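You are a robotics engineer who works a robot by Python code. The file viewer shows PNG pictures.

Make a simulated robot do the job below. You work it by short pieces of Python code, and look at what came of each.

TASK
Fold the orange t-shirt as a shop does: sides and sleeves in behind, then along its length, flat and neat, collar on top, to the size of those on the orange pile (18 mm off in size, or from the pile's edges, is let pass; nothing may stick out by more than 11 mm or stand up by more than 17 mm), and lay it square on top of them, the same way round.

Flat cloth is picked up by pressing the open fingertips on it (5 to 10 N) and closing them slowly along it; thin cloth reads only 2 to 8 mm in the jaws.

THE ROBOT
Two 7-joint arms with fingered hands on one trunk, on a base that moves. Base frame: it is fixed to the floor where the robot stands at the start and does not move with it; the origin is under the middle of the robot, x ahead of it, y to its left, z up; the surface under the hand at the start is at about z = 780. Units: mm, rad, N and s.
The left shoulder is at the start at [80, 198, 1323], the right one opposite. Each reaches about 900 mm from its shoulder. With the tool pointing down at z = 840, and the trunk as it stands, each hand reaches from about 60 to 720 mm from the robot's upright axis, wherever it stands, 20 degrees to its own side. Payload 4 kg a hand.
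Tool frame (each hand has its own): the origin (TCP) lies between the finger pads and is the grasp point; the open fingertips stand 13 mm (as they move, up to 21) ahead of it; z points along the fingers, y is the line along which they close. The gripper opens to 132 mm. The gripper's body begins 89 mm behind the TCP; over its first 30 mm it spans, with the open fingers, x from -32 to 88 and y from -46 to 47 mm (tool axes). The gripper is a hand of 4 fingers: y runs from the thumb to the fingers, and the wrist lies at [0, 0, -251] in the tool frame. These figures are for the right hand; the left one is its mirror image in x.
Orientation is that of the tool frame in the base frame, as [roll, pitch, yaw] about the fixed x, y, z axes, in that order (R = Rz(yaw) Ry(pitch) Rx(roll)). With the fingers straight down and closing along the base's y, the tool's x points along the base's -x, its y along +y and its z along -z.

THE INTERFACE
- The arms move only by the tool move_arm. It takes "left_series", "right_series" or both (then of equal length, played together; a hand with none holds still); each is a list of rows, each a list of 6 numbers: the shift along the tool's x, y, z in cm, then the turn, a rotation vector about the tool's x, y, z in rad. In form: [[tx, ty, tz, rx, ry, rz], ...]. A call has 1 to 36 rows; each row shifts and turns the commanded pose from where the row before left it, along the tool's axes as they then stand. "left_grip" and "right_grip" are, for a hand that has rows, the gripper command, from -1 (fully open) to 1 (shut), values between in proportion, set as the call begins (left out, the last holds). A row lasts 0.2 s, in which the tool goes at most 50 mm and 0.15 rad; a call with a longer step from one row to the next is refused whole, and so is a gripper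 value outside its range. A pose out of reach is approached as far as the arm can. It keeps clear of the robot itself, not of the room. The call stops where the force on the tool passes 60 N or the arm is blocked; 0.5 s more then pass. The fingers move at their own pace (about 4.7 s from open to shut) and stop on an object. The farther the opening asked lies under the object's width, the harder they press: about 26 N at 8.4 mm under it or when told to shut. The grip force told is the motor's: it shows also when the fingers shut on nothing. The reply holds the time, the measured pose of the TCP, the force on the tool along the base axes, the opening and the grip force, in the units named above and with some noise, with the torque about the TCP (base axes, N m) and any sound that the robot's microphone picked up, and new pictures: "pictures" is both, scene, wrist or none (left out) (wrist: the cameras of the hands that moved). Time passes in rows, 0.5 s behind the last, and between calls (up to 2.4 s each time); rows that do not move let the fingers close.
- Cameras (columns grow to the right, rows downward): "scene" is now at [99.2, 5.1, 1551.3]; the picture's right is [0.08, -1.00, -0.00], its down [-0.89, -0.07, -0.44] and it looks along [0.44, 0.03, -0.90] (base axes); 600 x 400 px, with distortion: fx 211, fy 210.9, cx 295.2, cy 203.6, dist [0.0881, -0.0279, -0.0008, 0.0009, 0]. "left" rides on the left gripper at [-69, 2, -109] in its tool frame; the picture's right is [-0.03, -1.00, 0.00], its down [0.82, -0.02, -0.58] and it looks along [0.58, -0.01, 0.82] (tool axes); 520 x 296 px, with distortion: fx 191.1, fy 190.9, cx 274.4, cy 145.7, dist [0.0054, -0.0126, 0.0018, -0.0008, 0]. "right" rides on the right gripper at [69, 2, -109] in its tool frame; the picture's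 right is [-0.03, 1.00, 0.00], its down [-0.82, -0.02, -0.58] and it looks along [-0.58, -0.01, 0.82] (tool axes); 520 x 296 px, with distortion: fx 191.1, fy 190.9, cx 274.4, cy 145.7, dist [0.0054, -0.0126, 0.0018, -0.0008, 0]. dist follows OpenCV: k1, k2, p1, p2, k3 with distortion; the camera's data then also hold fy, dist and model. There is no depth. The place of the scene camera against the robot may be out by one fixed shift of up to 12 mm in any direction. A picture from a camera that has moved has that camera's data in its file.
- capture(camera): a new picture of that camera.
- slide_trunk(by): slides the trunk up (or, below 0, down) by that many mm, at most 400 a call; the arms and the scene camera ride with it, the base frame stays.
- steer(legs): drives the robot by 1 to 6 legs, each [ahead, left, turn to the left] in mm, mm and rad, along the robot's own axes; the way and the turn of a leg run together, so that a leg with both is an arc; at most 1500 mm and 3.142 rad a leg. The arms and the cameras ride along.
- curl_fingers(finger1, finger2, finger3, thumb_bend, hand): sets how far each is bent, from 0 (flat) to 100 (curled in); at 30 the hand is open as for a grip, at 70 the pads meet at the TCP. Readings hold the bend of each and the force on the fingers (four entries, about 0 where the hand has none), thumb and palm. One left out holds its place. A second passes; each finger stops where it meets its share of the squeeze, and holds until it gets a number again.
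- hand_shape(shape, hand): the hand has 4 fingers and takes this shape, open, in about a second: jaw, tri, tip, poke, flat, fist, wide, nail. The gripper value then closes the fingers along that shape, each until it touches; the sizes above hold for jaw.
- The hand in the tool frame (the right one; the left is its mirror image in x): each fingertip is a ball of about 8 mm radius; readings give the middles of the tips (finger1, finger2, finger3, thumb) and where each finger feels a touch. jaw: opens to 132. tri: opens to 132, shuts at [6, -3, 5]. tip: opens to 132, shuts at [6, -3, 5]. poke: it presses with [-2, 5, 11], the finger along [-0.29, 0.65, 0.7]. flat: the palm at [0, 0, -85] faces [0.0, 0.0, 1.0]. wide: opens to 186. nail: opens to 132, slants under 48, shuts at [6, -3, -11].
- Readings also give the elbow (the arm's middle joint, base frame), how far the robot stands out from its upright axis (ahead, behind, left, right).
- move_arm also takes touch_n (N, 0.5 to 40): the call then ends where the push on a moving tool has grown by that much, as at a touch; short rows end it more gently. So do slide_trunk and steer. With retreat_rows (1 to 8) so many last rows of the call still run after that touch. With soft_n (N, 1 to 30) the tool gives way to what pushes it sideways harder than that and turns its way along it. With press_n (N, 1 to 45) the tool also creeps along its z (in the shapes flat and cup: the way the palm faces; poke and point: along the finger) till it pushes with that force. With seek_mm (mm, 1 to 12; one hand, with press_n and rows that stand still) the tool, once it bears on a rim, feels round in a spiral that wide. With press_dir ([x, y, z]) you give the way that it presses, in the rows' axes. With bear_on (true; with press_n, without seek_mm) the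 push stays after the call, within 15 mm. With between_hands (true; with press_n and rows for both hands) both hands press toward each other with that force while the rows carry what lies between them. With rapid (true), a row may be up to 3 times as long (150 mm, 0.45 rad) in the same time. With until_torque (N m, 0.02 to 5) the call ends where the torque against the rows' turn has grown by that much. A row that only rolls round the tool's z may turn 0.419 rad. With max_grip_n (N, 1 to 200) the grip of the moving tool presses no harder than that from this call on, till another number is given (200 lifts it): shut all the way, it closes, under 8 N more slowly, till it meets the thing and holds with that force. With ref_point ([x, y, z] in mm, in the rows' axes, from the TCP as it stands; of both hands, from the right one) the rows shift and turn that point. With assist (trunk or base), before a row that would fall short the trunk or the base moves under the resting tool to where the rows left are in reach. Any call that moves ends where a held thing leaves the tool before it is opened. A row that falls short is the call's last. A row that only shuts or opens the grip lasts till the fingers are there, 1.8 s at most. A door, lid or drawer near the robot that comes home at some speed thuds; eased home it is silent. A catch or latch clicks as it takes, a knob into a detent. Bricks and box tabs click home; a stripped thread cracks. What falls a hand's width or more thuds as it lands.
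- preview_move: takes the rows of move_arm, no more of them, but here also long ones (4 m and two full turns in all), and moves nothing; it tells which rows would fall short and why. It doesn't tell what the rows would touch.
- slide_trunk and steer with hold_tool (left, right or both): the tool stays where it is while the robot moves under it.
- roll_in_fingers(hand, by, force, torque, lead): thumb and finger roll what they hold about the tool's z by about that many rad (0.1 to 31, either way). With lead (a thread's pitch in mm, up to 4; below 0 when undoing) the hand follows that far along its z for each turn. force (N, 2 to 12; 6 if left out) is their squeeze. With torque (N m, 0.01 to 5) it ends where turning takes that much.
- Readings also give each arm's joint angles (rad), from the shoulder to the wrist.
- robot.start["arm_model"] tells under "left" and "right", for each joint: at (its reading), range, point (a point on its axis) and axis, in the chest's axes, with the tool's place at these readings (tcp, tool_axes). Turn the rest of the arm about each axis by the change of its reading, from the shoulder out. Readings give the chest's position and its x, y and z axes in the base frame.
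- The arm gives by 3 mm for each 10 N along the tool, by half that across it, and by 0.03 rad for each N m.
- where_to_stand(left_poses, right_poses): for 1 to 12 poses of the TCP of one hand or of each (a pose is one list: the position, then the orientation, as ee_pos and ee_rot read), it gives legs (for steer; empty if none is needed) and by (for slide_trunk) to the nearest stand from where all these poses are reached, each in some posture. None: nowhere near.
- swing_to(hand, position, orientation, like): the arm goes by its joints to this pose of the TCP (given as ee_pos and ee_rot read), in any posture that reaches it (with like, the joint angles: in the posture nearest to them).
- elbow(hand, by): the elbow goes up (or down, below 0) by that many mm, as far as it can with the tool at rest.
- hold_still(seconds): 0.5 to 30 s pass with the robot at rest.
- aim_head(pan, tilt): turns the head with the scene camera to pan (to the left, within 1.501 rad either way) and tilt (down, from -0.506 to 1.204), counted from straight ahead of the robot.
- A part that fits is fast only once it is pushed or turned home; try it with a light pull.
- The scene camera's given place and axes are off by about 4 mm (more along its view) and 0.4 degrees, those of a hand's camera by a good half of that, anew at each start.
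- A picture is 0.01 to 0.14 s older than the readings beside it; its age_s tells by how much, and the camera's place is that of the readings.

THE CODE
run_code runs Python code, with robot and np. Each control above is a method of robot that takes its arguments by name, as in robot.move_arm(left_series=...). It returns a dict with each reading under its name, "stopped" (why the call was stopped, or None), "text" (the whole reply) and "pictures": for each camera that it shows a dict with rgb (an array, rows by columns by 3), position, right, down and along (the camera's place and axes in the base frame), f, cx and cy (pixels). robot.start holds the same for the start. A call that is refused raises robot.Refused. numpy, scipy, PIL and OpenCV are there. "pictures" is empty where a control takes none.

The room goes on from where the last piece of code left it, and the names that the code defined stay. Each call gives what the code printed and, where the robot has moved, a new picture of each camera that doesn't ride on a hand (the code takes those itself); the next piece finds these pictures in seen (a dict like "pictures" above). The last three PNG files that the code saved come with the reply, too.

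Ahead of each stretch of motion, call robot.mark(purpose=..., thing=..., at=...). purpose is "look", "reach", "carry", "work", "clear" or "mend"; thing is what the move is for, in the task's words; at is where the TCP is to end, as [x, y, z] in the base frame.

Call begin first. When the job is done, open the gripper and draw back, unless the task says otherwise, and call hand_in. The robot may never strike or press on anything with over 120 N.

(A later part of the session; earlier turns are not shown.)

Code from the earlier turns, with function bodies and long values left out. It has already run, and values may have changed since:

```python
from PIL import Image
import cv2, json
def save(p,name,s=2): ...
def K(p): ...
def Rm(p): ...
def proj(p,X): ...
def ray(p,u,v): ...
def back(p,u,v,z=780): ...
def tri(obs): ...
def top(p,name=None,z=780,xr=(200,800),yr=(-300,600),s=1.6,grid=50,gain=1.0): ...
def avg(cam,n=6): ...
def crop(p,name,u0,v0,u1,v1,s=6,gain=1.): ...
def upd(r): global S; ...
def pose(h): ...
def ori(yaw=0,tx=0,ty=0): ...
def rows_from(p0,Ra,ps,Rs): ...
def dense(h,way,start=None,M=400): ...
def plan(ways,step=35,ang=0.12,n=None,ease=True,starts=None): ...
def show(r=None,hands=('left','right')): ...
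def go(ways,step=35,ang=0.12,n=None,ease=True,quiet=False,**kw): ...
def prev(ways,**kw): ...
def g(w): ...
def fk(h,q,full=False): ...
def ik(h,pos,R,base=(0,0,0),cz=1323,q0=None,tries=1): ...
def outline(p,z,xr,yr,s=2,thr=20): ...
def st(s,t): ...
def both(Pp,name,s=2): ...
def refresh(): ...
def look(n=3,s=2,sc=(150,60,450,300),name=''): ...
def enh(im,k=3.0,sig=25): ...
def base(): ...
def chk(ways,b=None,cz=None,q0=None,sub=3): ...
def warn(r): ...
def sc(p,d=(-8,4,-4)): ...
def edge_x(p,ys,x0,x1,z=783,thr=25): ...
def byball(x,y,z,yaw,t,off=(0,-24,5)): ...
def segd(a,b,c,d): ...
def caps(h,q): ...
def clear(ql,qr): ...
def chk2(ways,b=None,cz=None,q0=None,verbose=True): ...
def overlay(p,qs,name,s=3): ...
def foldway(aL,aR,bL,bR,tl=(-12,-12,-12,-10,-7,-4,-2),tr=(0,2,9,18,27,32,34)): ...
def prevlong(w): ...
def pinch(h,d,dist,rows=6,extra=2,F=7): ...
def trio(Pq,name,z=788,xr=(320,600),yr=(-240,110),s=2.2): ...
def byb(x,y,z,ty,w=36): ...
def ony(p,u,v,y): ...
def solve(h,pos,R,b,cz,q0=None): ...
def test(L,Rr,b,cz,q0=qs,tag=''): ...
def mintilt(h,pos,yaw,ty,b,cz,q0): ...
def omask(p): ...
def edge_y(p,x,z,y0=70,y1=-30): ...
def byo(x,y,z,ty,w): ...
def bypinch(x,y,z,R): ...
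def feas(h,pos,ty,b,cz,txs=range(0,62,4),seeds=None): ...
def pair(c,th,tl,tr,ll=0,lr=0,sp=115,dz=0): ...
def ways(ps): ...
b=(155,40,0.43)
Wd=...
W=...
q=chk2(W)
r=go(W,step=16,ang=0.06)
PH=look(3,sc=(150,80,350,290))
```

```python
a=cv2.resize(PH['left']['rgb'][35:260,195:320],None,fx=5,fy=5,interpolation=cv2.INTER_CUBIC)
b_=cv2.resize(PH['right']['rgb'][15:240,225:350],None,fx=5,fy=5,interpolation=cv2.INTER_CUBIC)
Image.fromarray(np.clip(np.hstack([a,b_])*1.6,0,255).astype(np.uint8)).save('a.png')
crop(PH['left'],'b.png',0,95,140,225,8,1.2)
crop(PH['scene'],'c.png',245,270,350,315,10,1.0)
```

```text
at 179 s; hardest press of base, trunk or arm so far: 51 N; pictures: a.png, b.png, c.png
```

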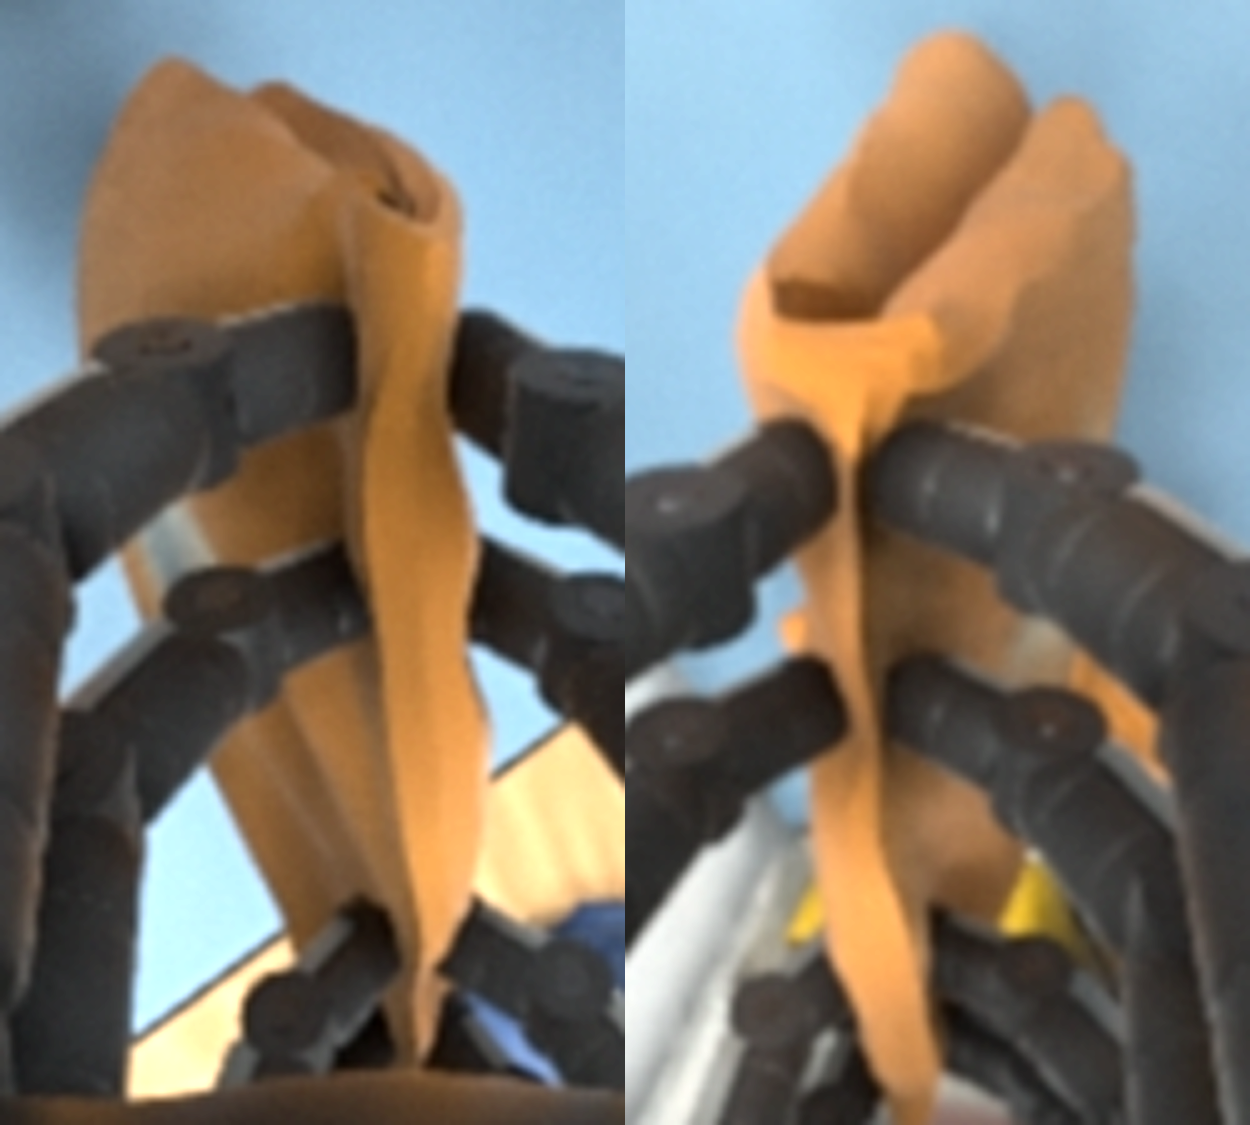

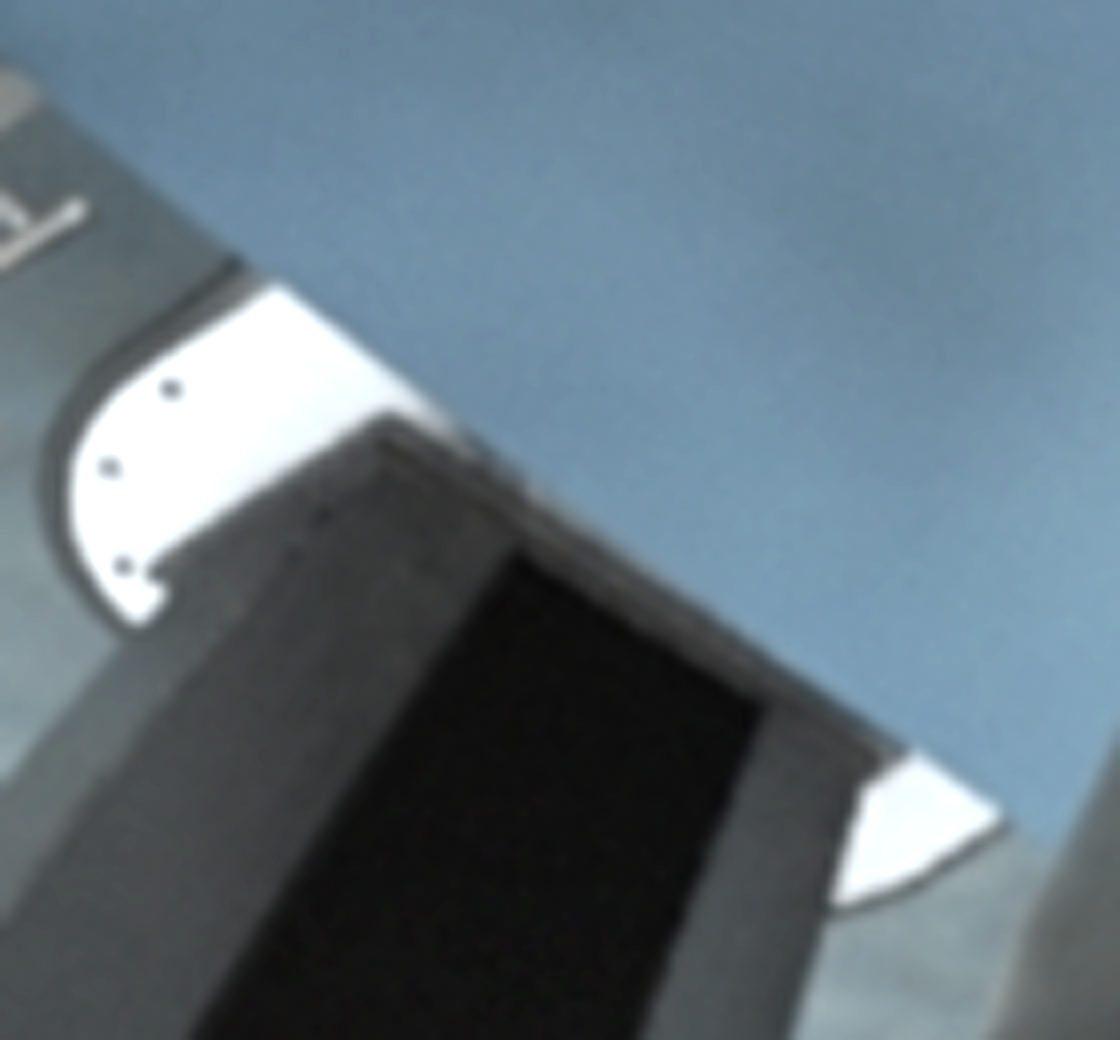

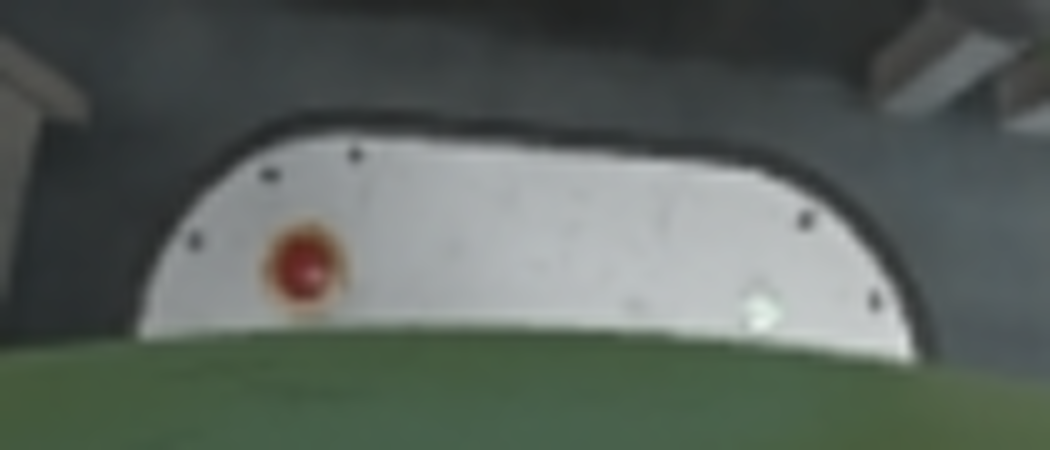

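```python
p=PH['left']
for z in (50,100,150,200,250,300):
    a=back(p,238/8,258/8+95,z); b_=back(p,1005/8,828/8+95,z); print(z,a.round(),b_.round(),(a[1]+b_[1])/2,(a[1]-b_[1])/2)
ps_=sc(PH['scene'])
for z in (100,200):
    o=np.array([back(ps_,u/10+245,v/10+270,z)[:2] for u,v in [(120,335),(150,235),(230,140),(340,108),(550,125),(760,145),(870,215),(935,350)]])-[33,41]
    print(z,o.round(),np.linalg.norm(o,axis=1).round())
print('handle',[back(p,85/8,205/8+95,z).round() for z in (200,300,400,500)])
```

```text
50 [-114.  258.   50.] [-149. -289.   50.] -15.119418473056015 273.5670887915245
100 [-86. 261. 100.] [-119. -263.  100.] -0.923284034364201 261.7886039559297
150 [-57. 263. 150.] [ -88. -237.  150.] 13.272850404327585 250.010119120335
200 [-28. 266. 200.] [ -58. -211.  200.] 27.468984843019456 238.23163428474012
250 [  0. 268. 250.] [ -28. -185.  250.] 41.66511928171121 226.45314944914537
300 [ 29. 271. 300.] [   2. -159.  300.] 55.861253720403056 214.6746646135506
100 [[ 106.  245.]
 [ 162.  235.]
 [ 220.  192.]
 [ 244.  124.]
 [ 243.  -12.]
 [ 241. -147.]
 [ 206. -216.]
 [ 134. -255.]] [267. 286. 293. 274. 243. 283. 299. 288.]
200 [[ 105.  229.]
 [ 158.  220.]
 [ 211.  180.]
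 [ 233.  116.]
 [ 233.  -11.]
 [ 231. -136.]
 [ 198. -201.]
 [ 131. -237.]] [252. 270. 278. 261. 233. 268. 282. 270.]
handle [array([-51., 317., 200.]), array([  8., 316., 300.]), array([ 68., 316., 400.]), array([127., 316., 500.])]
at 179 s; hardest press of base, trunk or arm so far: 51 N; pictures: none, as the robot has not moved
```

```python
robot.mark(purpose='carry',thing='folded orange t-shirt to the pile',at=[565,395,1110])
r=upd(robot.steer(legs=[[117,-16,0.42]])); show(r); warn(r)
PI=look(3,sc=(150,80,350,290))
def pinches():
    return {h:pose(h)[0]+pose(h)[1].apply([0,0,5]) for h in ('left','right')}
print(pinches())
```

```text
left [ 564.   447.4 1112.3] z [ 0.48  0.09 -0.87] y [-0.88  0.04 -0.48] F [-0.4, 0.3, -1.2] w 2.7 gf 25.8 ff [0.0, 0.1, 0.0, 0.0, 0.2, 0.0] q [ 0.09 -0.23  1.25  1.44  2.23  2.61 -1.48] elb [252.0, 321.0, 1115.0]
right [ 562.9  333.1 1112.6] z [ 0.34  0.13 -0.93] y [-0.94  0.04 -0.34] F [1.8, 2.9, 0.4] w 0.0 gf 26.2 ff [0.0, 0.0, 0.0, 0.1, 0.1, 0.1] q [-0.74  0.05  1.39  0.82  1.8   2.59 -0.04] elb [372.0, 63.0, 1180.0]
t 180.9 chest [147.3, 48.9, 1334.5] base [147.6, 48.7, 0.401]
{'left': array([ 566.39233661,  447.85005996, 1107.93260128]), 'right': array([ 564.61277927,  333.76692899, 1107.95009754])}
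at 183 s; hardest press of base, trunk or arm so far: 51 N; pictures: scene, h.png, c.png
```

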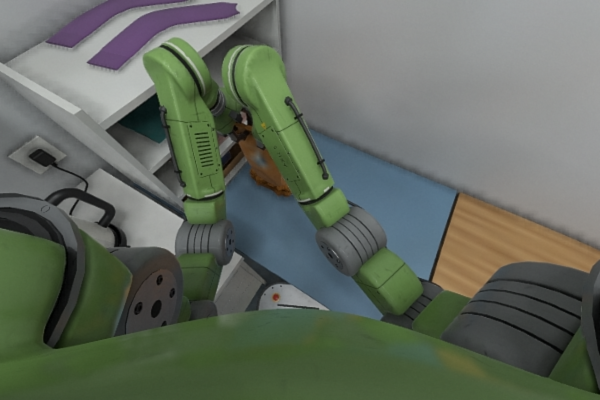

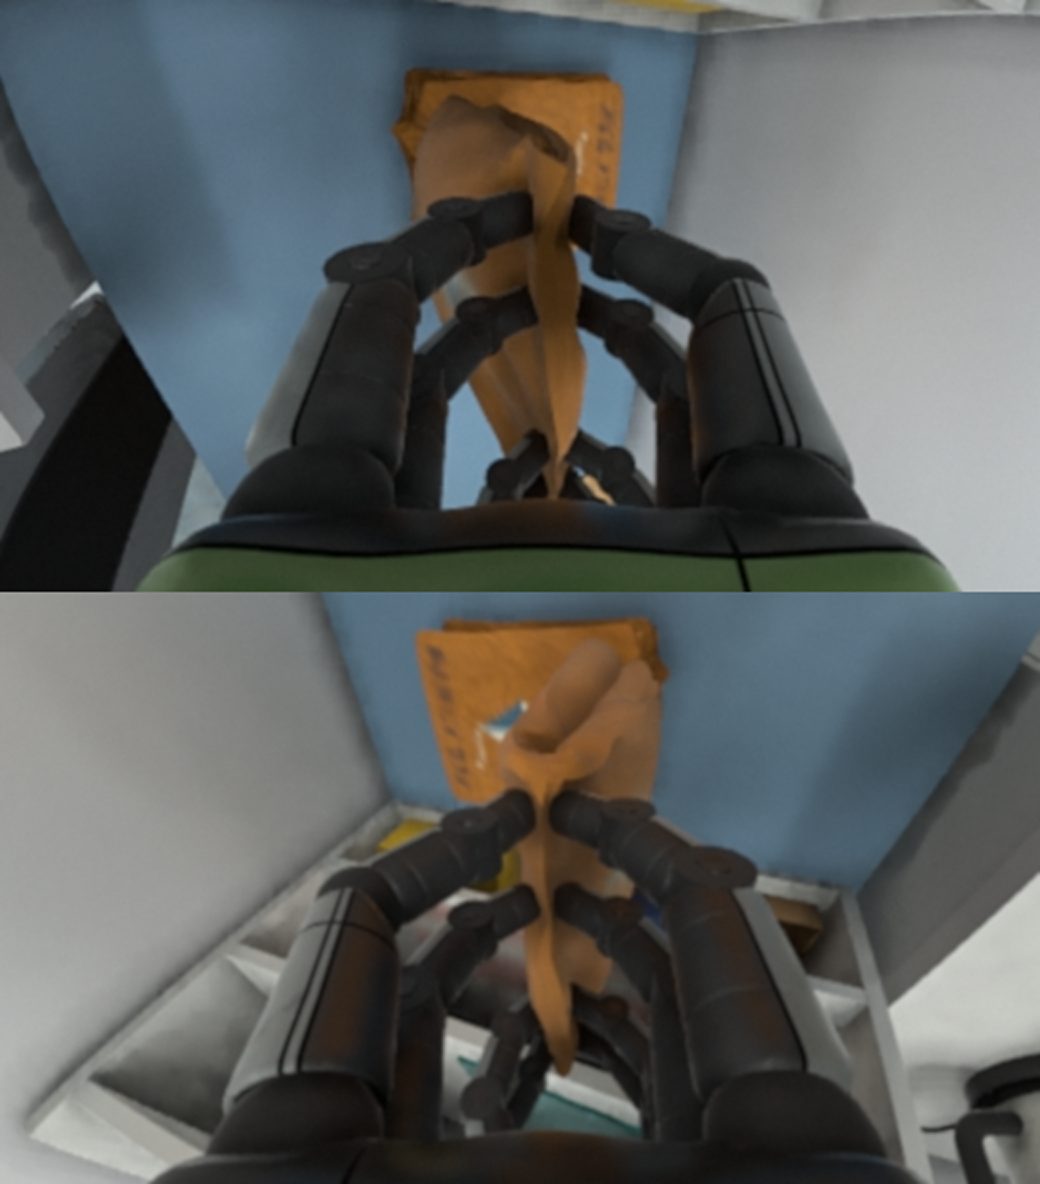

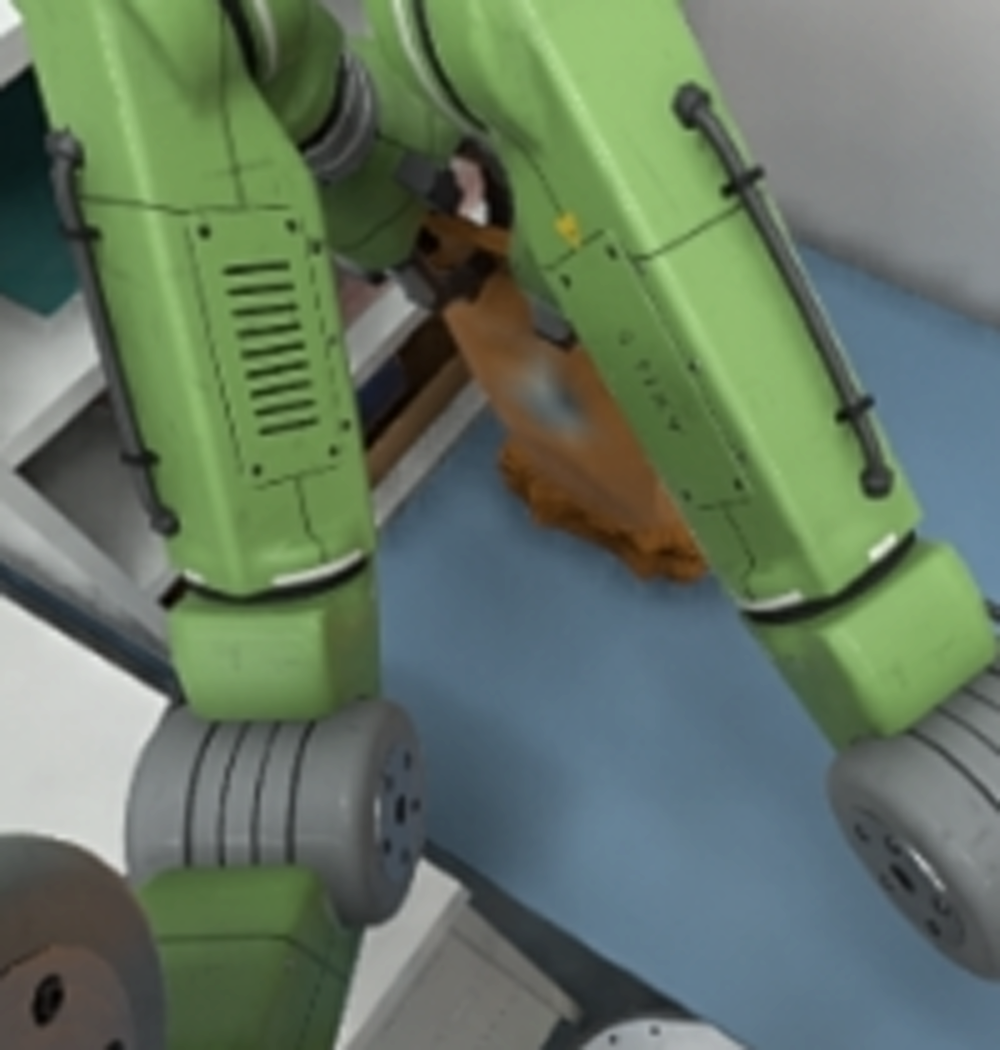

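```python
kw=dict(xr=(520,860),yr=(270,600),s=2.2,grid=25,z=835)
ims=[top(PI['left'],gain=1.5,**kw),top(PI['right'],gain=1.4,**kw)]
Image.fromarray(enh(np.hstack(ims),2)).save('a.png')
a=cv2.resize(PI['left']['rgb'][20:130,185:325],None,fx=8,fy=8,interpolation=cv2.INTER_CUBIC)
b_=cv2.resize(PI['right']['rgb'][5:115,200:340],None,fx=8,fy=8,interpolation=cv2.INTER_CUBIC)
Image.fromarray(np.clip(np.vstack([a,b_])*1.6,0,255).astype(np.uint8)).save('b.png')
print(PI['left']['position'],PI['right']['position'])
# front view of the hanging packet from the scene camera, on the plane x=570
def front(p,x=570,yr=(260,540),zr=(830,1140),s=3,gain=1.5):
    yy=yr[1]-np.arange(int((yr[1]-yr[0])*s))/s; zz=zr[1]-np.arange(int((zr[1]-zr[0])*s))/s
    Y,Zz=np.meshgrid(yy,zz); uv=proj(p,np.stack([np.full(Y.size,x),Y.ravel(),Zz.ravel()],1)).astype(np.float32)
    im=cv2.remap(p['rgb'],uv[:,0].reshape(Y.shape),uv[:,1].reshape(Y.shape),cv2.INTER_CUBIC); im=np.clip(im*gain,0,255).astype(np.uint8)
    for z in range(int(np.ceil(zr[0]/50)*50),zr[1],50):
        r_=int((zr[1]-z)*s); cv2.line(im,(0,r_),(im.shape[1],r_),(255,255,255),1); cv2.putText(im,str(z),(2,r_-2),0,.45,(255,255,0),1)
    for y in range(int(np.ceil(yr[0]/50)*50),yr[1],50):
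        c=int((yr[1]-y)*s); cv2.line(im,(c,0),(c,im.shape[0]),(255,255,255),1); cv2.putText(im,str(y),(c+2,12),0,.45,(255,255,0),1)
    return im
PI['scene']=avg('scene',8)
Image.fromarray(front(sc(PI['scene']))).save('c.png')
```

```text
[ 513.1  508.3 1211.2] [ 527.6  251.8 1202.1]
at 183 s; hardest press of base, trunk or arm so far: 51 N; pictures: a.png, b.png, c.png
```

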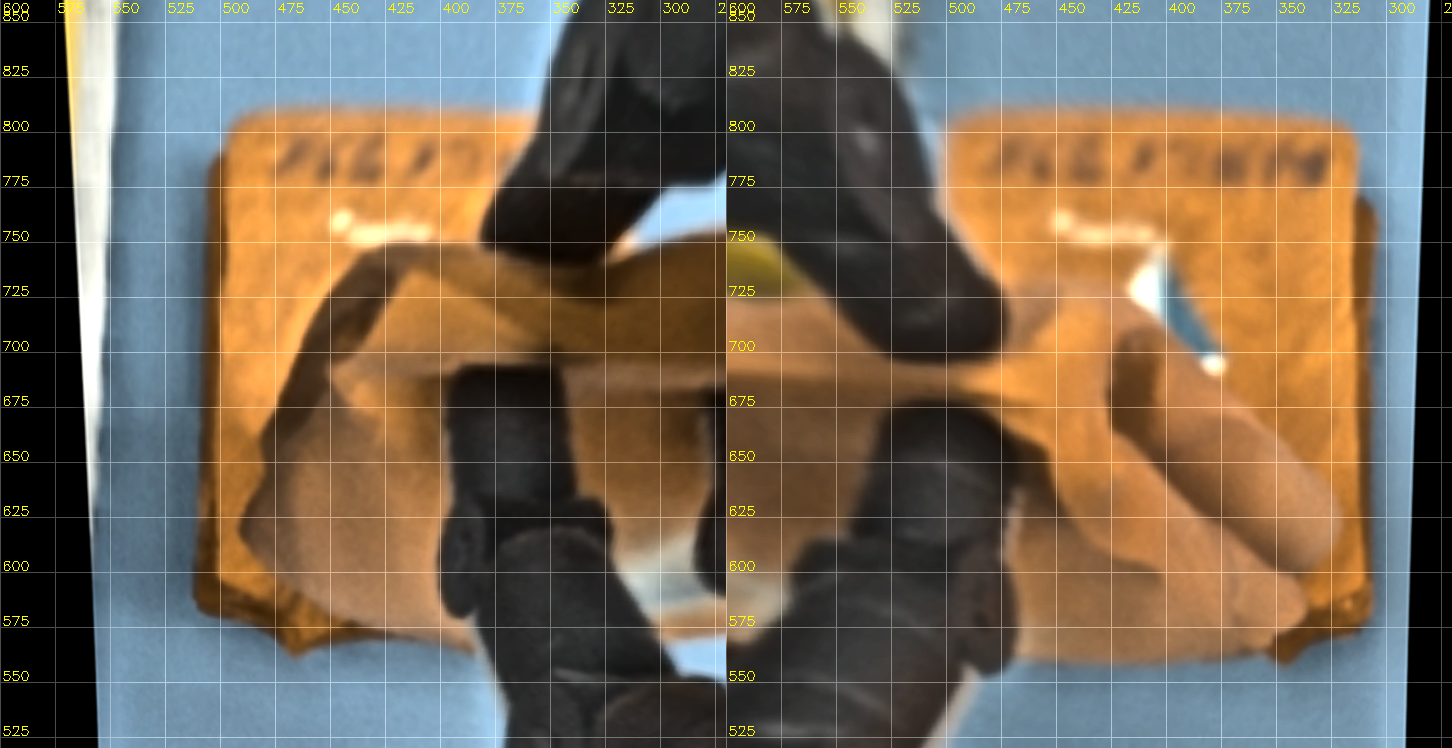

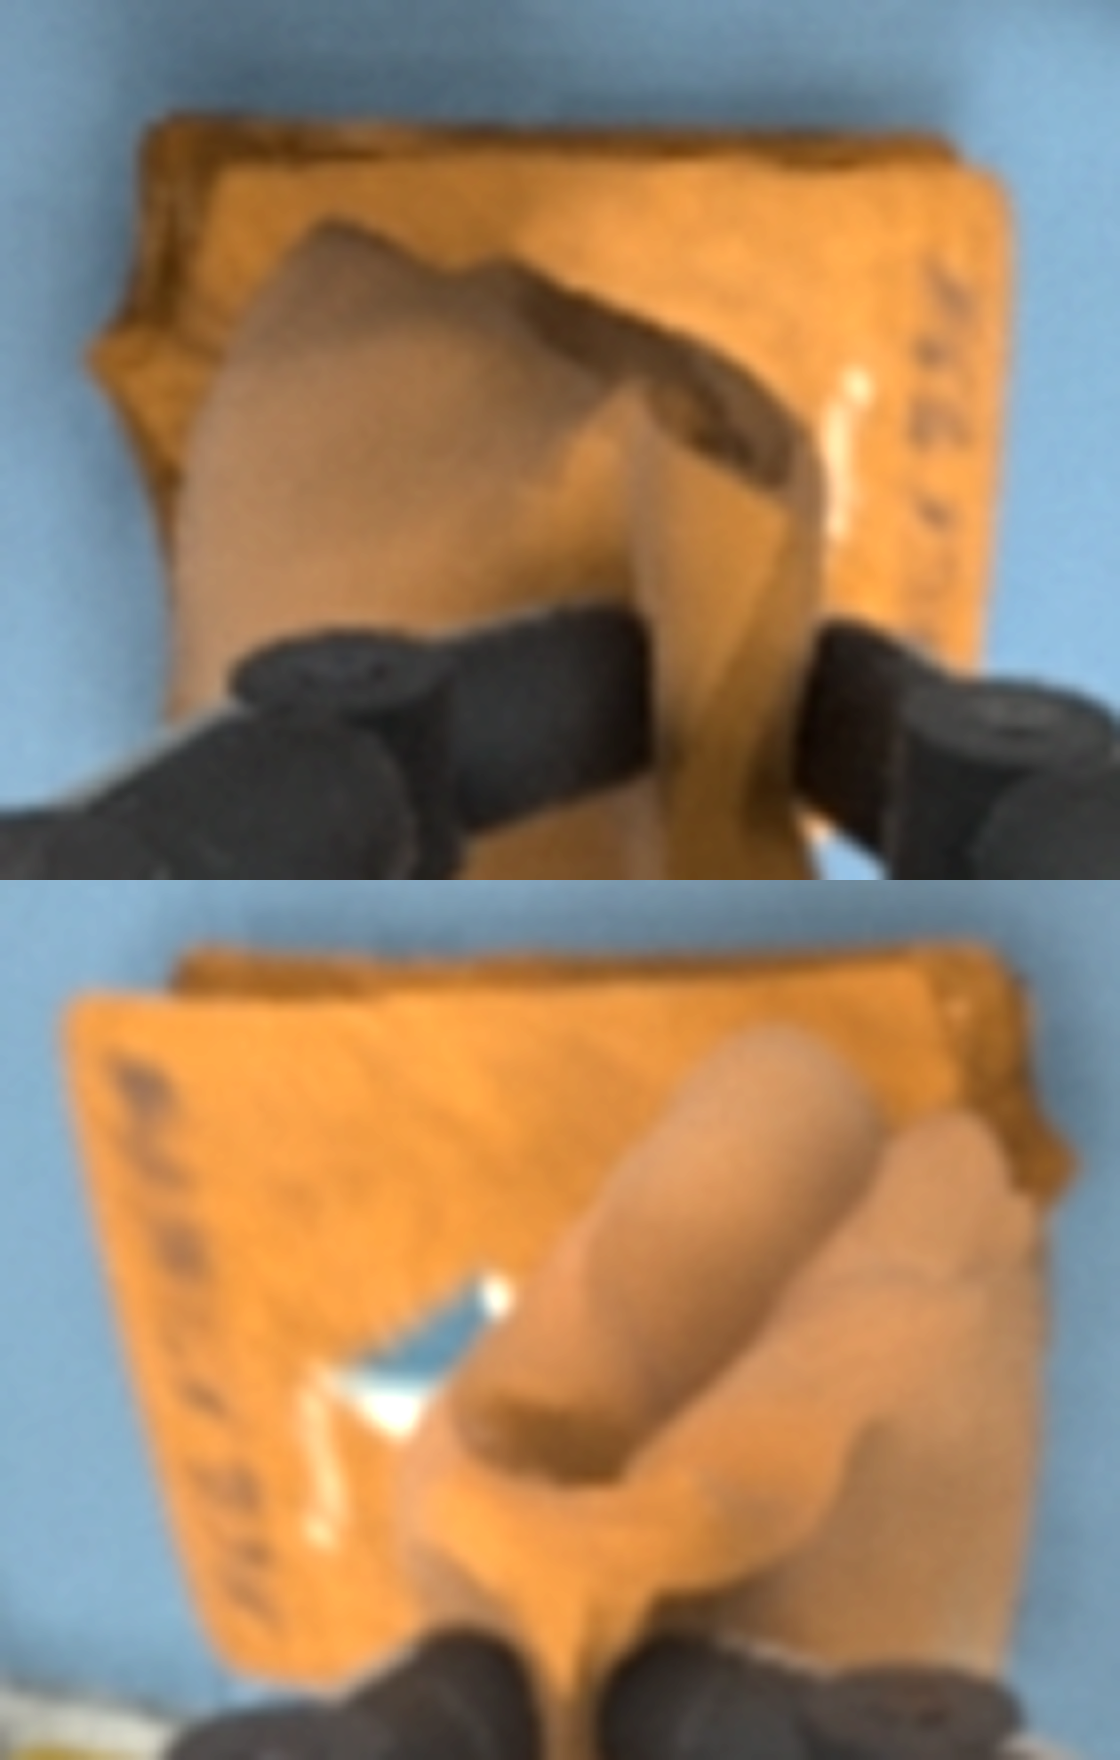

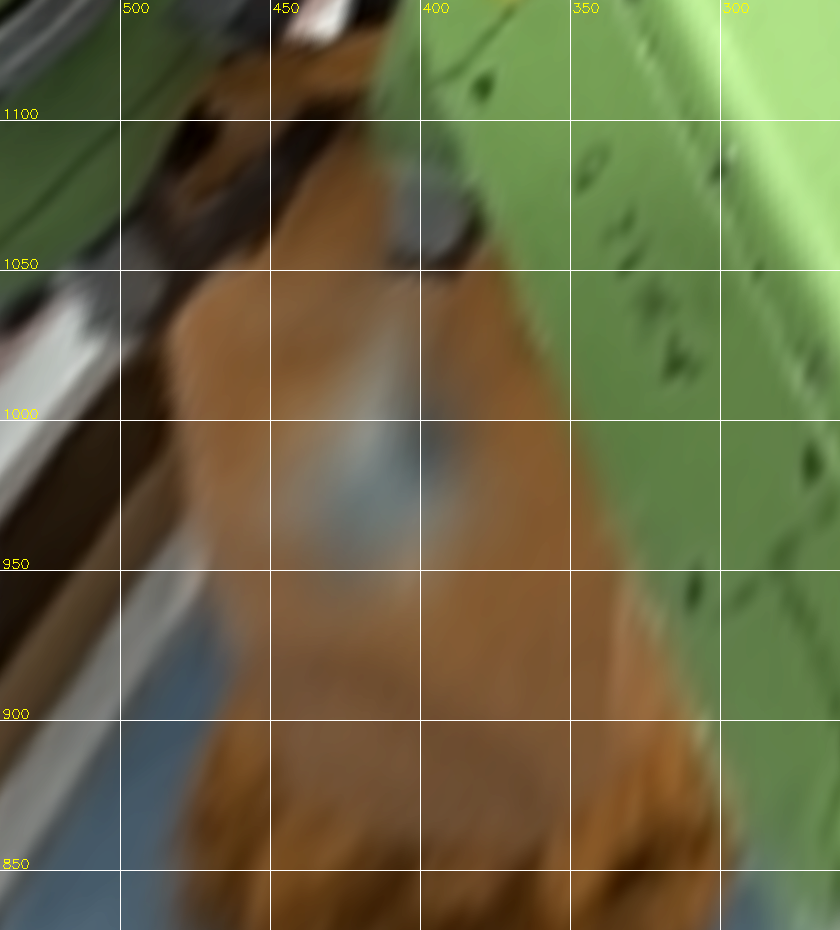

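```python
b,cz=base(); print(b,cz)
for cz_,z_,tl,tr in [(1264,1045,-26,-18),(1264,1045,-22,-14),(1334,1045,-14,-8),(1334,1045,-10,-4),(1300,1045,-18,-10)]:
    for x_ in (525,540):
        print(cz_,x_,tl,tr,end=' '); q=chk2(ways([pair((x_,402.5,z_),90,tl,tr,6,6,dz=-5)]),b=b,cz=cz_)
for cz_ in (1334,1300,1264):
    print(cz_); q=chk2(ways([pair((650,402.5,970),90,-20,-14,6,6),pair((790,402.5,856),90,-20,-16,6,6),pair((825,402.5,860),90,-26,-22,6,6)]),b=b,cz=cz_)
```

```text
(147.3, 48.9, 0.401) 1334.5
1264 525 -26 -18 0 {'left': np.float64(0.0), 'right': np.float64(0.0)} (17, 'fb', 'fb') [ 0.17 -0.39  1.44  1.41  2.15  2.71 -1.62] [-0.83  0.09  1.47  0.68  1.71  2.69 -0.06] uaL [  17.  187. -155.] uaR [  89. -186. -167.]
1264 540 -26 -18 0 {'left': np.float64(0.0), 'right': np.float64(0.0)} (17, 'fb', 'fb') [ 0.14 -0.32  1.4   1.38  2.16  2.69 -1.59] [-0.8   0.12  1.43  0.68  1.74  2.67 -0.07] uaL [  27.  190. -159.] uaR [  93. -183. -166.]
1264 525 -22 -14 0 {'left': np.float64(0.0), 'right': np.float64(0.0)} (17, 'fb', 'fb') [ 0.14 -0.39  1.55  1.25  2.07  2.74 -1.66] [-0.79  0.12  1.48  0.62  1.76  2.73 -0.09] uaL [  16.  189. -155.] uaR [  94. -183. -166.]
1264 540 -22 -14 0 {'left': np.float64(0.0), 'right': np.float64(0.0)} (17, 'fb', 'fb') [ 0.12 -0.32  1.5   1.23  2.07  2.73 -1.63] [-0.76  0.16  1.44  0.62  1.78  2.72 -0.1 ] uaL [  27.  191. -159.] uaR [  98. -179. -166.]
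1334 525 -14 -8 0 {'left': np.float64(0.0), 'right': np.float64(0.0)} (13, 'fb', 'fb') [ 0.09 -0.34  1.38  1.23  2.04  2.68 -1.61] [-0.74  0.09  1.26  0.8   1.95  2.64  0.  ] uaL [  23.  192. -158.] uaR [  90. -188. -167.]
1334 540 -14 -8 0 {'left': np.float64(0.0), 'right': np.float64(0.0)} (14, 'fb', 'fb') [ 0.07 -0.27  1.33  1.2   2.04  2.67 -1.58] [-0.71  0.12  1.23  0.79  1.98  2.62 -0.01] uaL [  34.  194. -162.] uaR [  95. -184. -166.]
1334 525 -10 -4 0 {'left': np.float64(0.0), 'right': np.float64(0.0)} (13, 'fb', 'fb') [ 0.07 -0.32  1.46  1.08  1.96  2.72 -1.64] [-0.71  0.12  1.25  0.76  1.99  2.68 -0.03] uaL [  26.  194. -159.] uaR [  95. -184. -166.]
1334 540 -10 -4 0 {'left': np.float64(0.0), 'right': np.float64(0.0)} (13, 'fb', 'fb') [ 0.05 -0.25  1.41  1.06  1.96  2.71 -1.62] [-0.68  0.16  1.22  0.74  2.01  2.66 -0.04] uaL [  38.  195. -163.] uaR [ 100. -181. -166.]
1300 525 -18 -10 0 {'left': np.float64(0.0), 'right': np.float64(0.0)} (17, 'fb', 'fb') [ 0.12 -0.37  1.46  1.25  2.05  2.71 -1.63] [-0.76  0.11  1.37  0.71  1.86  2.7  -0.06] uaL [  18.  191. -156.] uaR [  92. -185. -167.]
1300 540 -18 -10 0 {'left': np.float64(0.0), 'right': np.float64(0.0)} (17, 'fb', 'fb') [ 0.09 -0.3   1.42  1.22  2.06  2.7  -1.61] [-0.73  0.14  1.33  0.71  1.88  2.68 -0.07] uaL [  30.  193. -160.] uaR [  97. -182. -166.]
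1334
0 {'left': np.float64(0.0), 'right': np.float64(0.0)} (14, 'fb', 'fb') [-0.01  0.09  0.82  1.17  2.44  2.13 -1.11] [-0.56  0.27  0.9   0.77  2.27  2.12  0.2 ] uaL [  94.  197. -167.] uaR [ 117. -173. -162.]
1 {'left': np.float64(0.0), 'right': np.float64(0.0)} (11, 'fb', 'fb') [-0.1   0.85  0.11  0.53  2.77  1.33 -0.67] [-0.38  0.95  0.08  0.39  2.62  1.36  0.44] uaL [ 205.  185. -111.] uaR [ 206. -146.  -97.]
2 {'left': np.float64(5.4), 'right': np.float64(1.1)} (6, 'fb', 'fb') [-0.12  1.04 -0.21  0.61  2.83  1.15 -0.59] [-0.37  1.19 -0.21  0.33  2.6   1.13  0.56] uaL [223. 181. -84.] uaR [ 224. -141.  -62.]
1300
0 {'left': np.float64(0.0), 'right': np.float64(0.0)} (14, 'fb', 'fb') [-0.01  0.11  0.87  1.17  2.37  2.25 -1.18] [-0.56  0.3   0.95  0.76  2.21  2.23  0.13] uaL [  98.  197. -167.] uaR [ 120. -171. -160.]
1 {'left': np.float64(0.0), 'right': np.float64(0.0)} (11, 'fb', 'fb') [-0.1   0.78  0.21  0.61  2.72  1.48 -0.73] [-0.38  0.85  0.25  0.45  2.57  1.52  0.36] uaL [ 197.  185. -119.] uaR [ 196. -150. -111.]
2 {'left': np.float64(0.0), 'right': np.float64(0.0)} (11, 'fb', 'fb') [-0.11  0.89  0.1   0.54  2.82  1.27 -0.66] [-0.37  0.95  0.13  0.41  2.55  1.36  0.44] uaL [ 209.  184. -105.] uaR [ 206. -148.  -98.]
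1264
0 {'left': np.float64(0.0), 'right': np.float64(0.0)} (14, 'fb', 'fb') [-0.01  0.15  0.93  1.15  2.28  2.38 -1.27] [-0.56  0.33  1.01  0.73  2.13  2.34  0.05] uaL [ 104.  197. -166.] uaR [ 125. -168. -158.]
1 {'left': np.float64(0.0), 'right': np.float64(0.0)} (11, 'fb', 'fb') [-0.1   0.75  0.3   0.66  2.67  1.61 -0.78] [-0.38  0.8   0.36  0.49  2.52  1.65  0.3 ] uaL [ 193.  186. -122.] uaR [ 191. -152. -116.]
2 {'left': np.float64(0.0), 'right': np.float64(0.0)} (11, 'fb', 'fb') [-0.11  0.84  0.2   0.62  2.77  1.41 -0.7 ] [-0.37  0.88  0.27  0.47  2.51  1.5   0.36] uaL [ 203.  184. -112.] uaR [ 199. -151. -107.]
at 183 s; hardest press of base, trunk or arm so far: 51 N; pictures: none, as the robot has not moved
```

```python
W=ways([pair((535,402.5,1085),90,-20,-11,6,6,sp=114.5,dz=-5)])
q=chk2(W); r=prev(W,step=10,ang=0.04); assert 'every row is in reach' in r['text']
robot.mark(purpose='carry',thing='folded orange t-shirt onto the pile',at=[535,402,1042])
r=go(W,step=10,ang=0.04); warn(r)
PJ=look(3,sc=(150,80,350,290)); print(pinches())
kw=dict(xr=(480,860),yr=(270,600),s=2.0,grid=25,z=870)
Image.fromarray(enh(np.hstack([top(PJ['left'],gain=1.5,**kw),top(PJ['right'],gain=1.4,**kw)]),2)).save('a.png')
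```

```text
0 {'left': np.float64(0.0), 'right': np.float64(0.0)} (18, 'fb', 'fb') [ 0.11 -0.33  1.41  1.29  2.09  2.69 -1.61] [-0.75  0.13  1.36  0.7   1.85  2.69 -0.07] uaL [  25.  191. -159.] uaR [  95. -183. -166.]
7 rows
every row is in reach
left fingertips at the last pose, as now bent (base frame): [[528.0, 478.0, 1080.0], [532.0, 442.0, 1079.0], [549.0, 442.0, 1084.0], [547.0, 477.0, 1086.0]]
right fingertips at the last pose, as now bent (base frame): [[531.0, 327.0, 1083.0], [529.0, 363.0, 1086.0], [547.0, 363.0, 1089.0], [547.0, 326.0, 1087.0]]
left [ 535.3  459.4 1086.1] z [ 0.34  0.1  -0.94] y [-0.94  0.02 -0.34] F [-0.7, 0.8, 1.6] w 2.7 gf 26.1 ff [0.1, 0.0, 0.0, 0.0, 0.1, 0.2] q [ 0.1  -0.34  1.41  1.29  2.1   2.67 -1.59] elb [238.0, 315.0, 1131.0]
right [ 536.5  344.3 1091.6] z [ 0.19  0.1  -0.98] y [-0.98  0.01 -0.19] F [-1.2, 1.0, -0.5] w 0.0 gf 25.2 ff [0.1, 0.0, 0.0, 0.0, 0.0, 0.1] q [-0.74  0.11  1.35  0.74  1.83  2.72 -0.09] elb [377.0, 72.0, 1188.0]
t 185.1 chest [149.8, 50.8, 1338.3] base [148.0, 48.8, 0.401]
{'left': array([ 536.98489601,  459.91375897, 1081.42055803]), 'right': array([ 537.4476371 ,  344.81303863, 1086.71750317])}
at 186 s; hardest press of base, trunk or arm so far: 51 N; pictures: scene, h.png, c.png, a.png
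```

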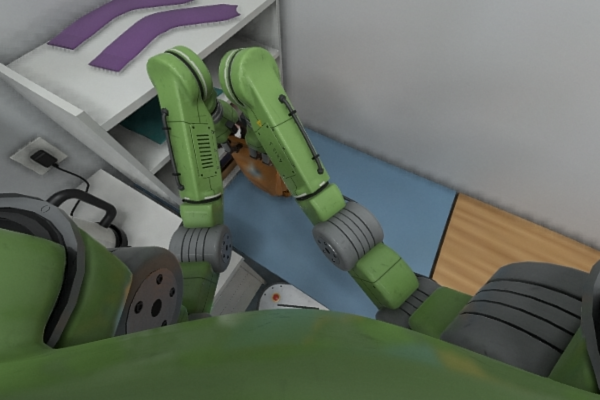

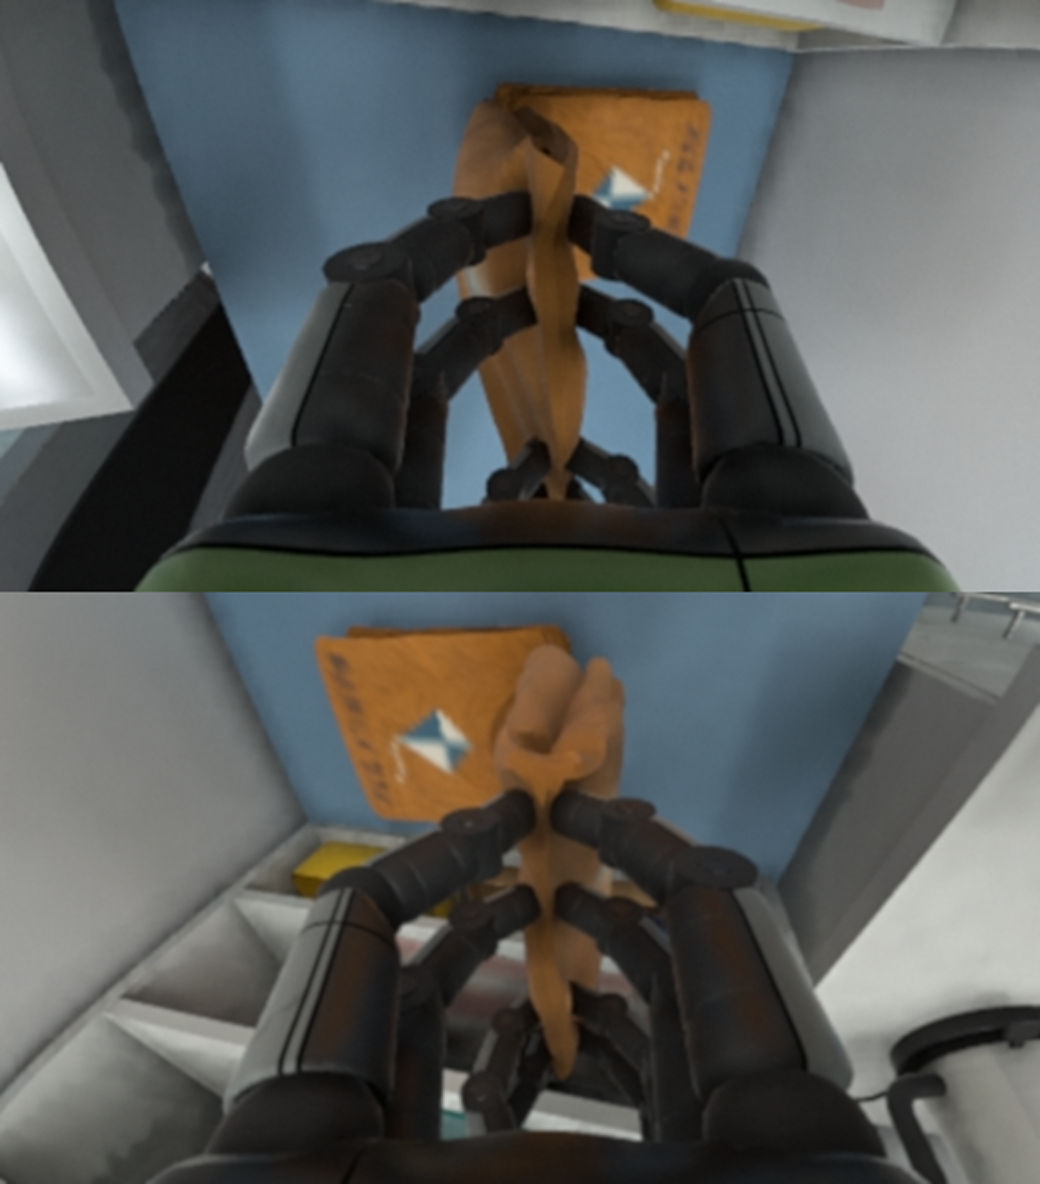

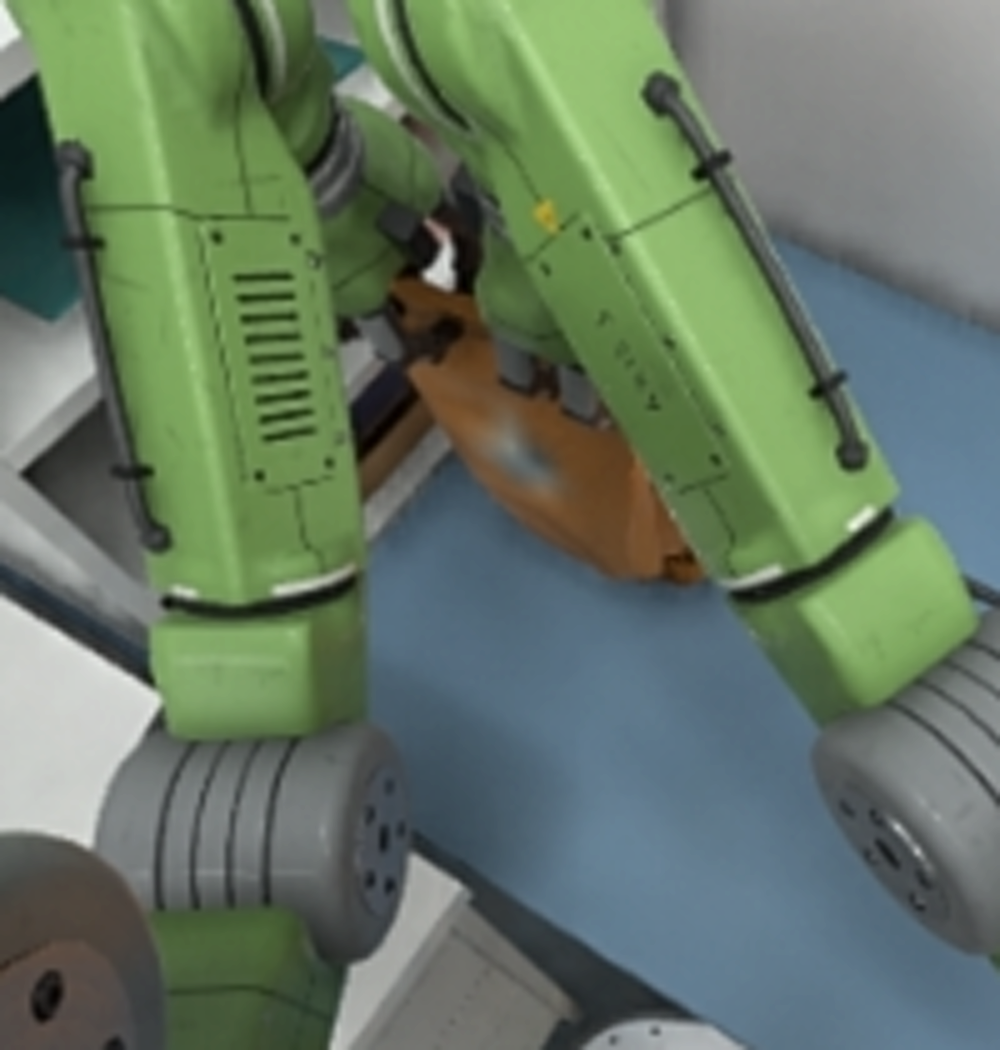

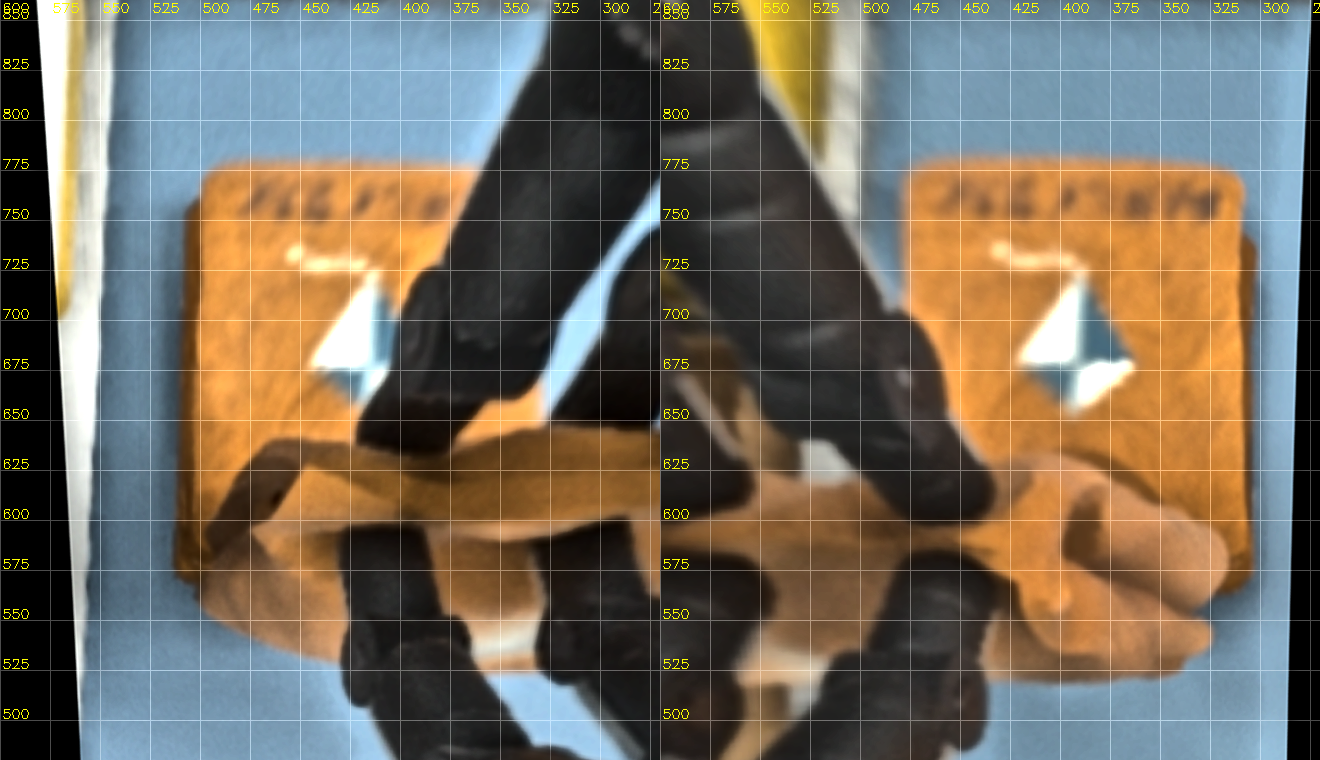

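```python
W=ways([pair((529,401,1068),90,-17,-8.5,6,6.5,sp=114.5,dz=-5),pair((527,400.5,1036),90,-14,-6,6,7,sp=114.5,dz=-5)])
q=chk2(W); r=prev(W,step=12,ang=0.04); assert 'every row is in reach' in r['text']
robot.mark(purpose='carry',thing='folded orange t-shirt onto the pile',at=[527,400,1040])
r=go(W,step=12,ang=0.04); warn(r)
PK=look(3,sc=(180,110,330,260)); print(pinches())
kw=dict(xr=(480,860),yr=(270,600),s=2.0,grid=25,z=835)
Image.fromarray(enh(np.hstack([top(PK['left'],gain=1.5,**kw),top(PK['right'],gain=1.4,**kw)]),2)).save('a.png')
```

```text
0 {'left': np.float64(0.0), 'right': np.float64(0.0)} (19, 'fb', 'fb') [ 0.1  -0.37  1.42  1.27  2.07  2.68 -1.6 ] [-0.74  0.09  1.3   0.79  1.89  2.71 -0.07] uaL [  19.  192. -156.] uaR [  90. -188. -167.]
1 {'left': np.float64(0.0), 'right': np.float64(0.0)} (20, 'fb', 'fb') [ 0.08 -0.36  1.34  1.27  2.08  2.62 -1.56] [-0.72  0.07  1.19  0.88  2.    2.65 -0.01] uaL [  21.  193. -157.] uaR [  88. -190. -167.]
7 rows
every row is in reach
left fingertips at the last pose, as now bent (base frame): [[517.0, 476.0, 1033.0], [522.0, 440.0, 1031.0], [539.0, 440.0, 1035.0], [537.0, 475.0, 1037.0]]
right fingertips at the last pose, as now bent (base frame): [[520.0, 326.0, 1034.0], [519.0, 362.0, 1039.0], [536.0, 361.0, 1042.0], [537.0, 325.0, 1037.0]]
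left [ 526.5  457.2 1038.1] z [ 0.25  0.11 -0.96] y [-0.97  0.01 -0.25] F [-0.3, 1.0, -0.3] w 2.7 gf 26.0 ff [0.1, 0.1, 0.0, 0.0, 0.1, 0.0] q [ 0.07 -0.38  1.35  1.26  2.12  2.57 -1.51] elb [230.0, 307.0, 1122.0]
right [ 526.4  342.7 1043.6] z [ 0.11  0.12 -0.99] y [-0.99  0.01 -0.11] F [-0.5, 0.3, -0.2] w 0.0 gf 26.2 ff [0.1, 0.0, 0.0, 0.0, 0.1, 0.0] q [-0.71  0.06  1.18  0.9   1.99  2.65 -0.  ] elb [379.0, 63.0, 1156.0]
t 187.4 chest [150.0, 51.0, 1342.1] base [148.0, 48.8, 0.401]
{'left': array([ 527.72785675,  457.72960551, 1033.2821285 ]), 'right': array([ 526.92965385,  343.30704948, 1038.66533104])}
at 188 s; hardest press of base, trunk or arm so far: 51 N; pictures: scene, h.png, c.png, a.png
```

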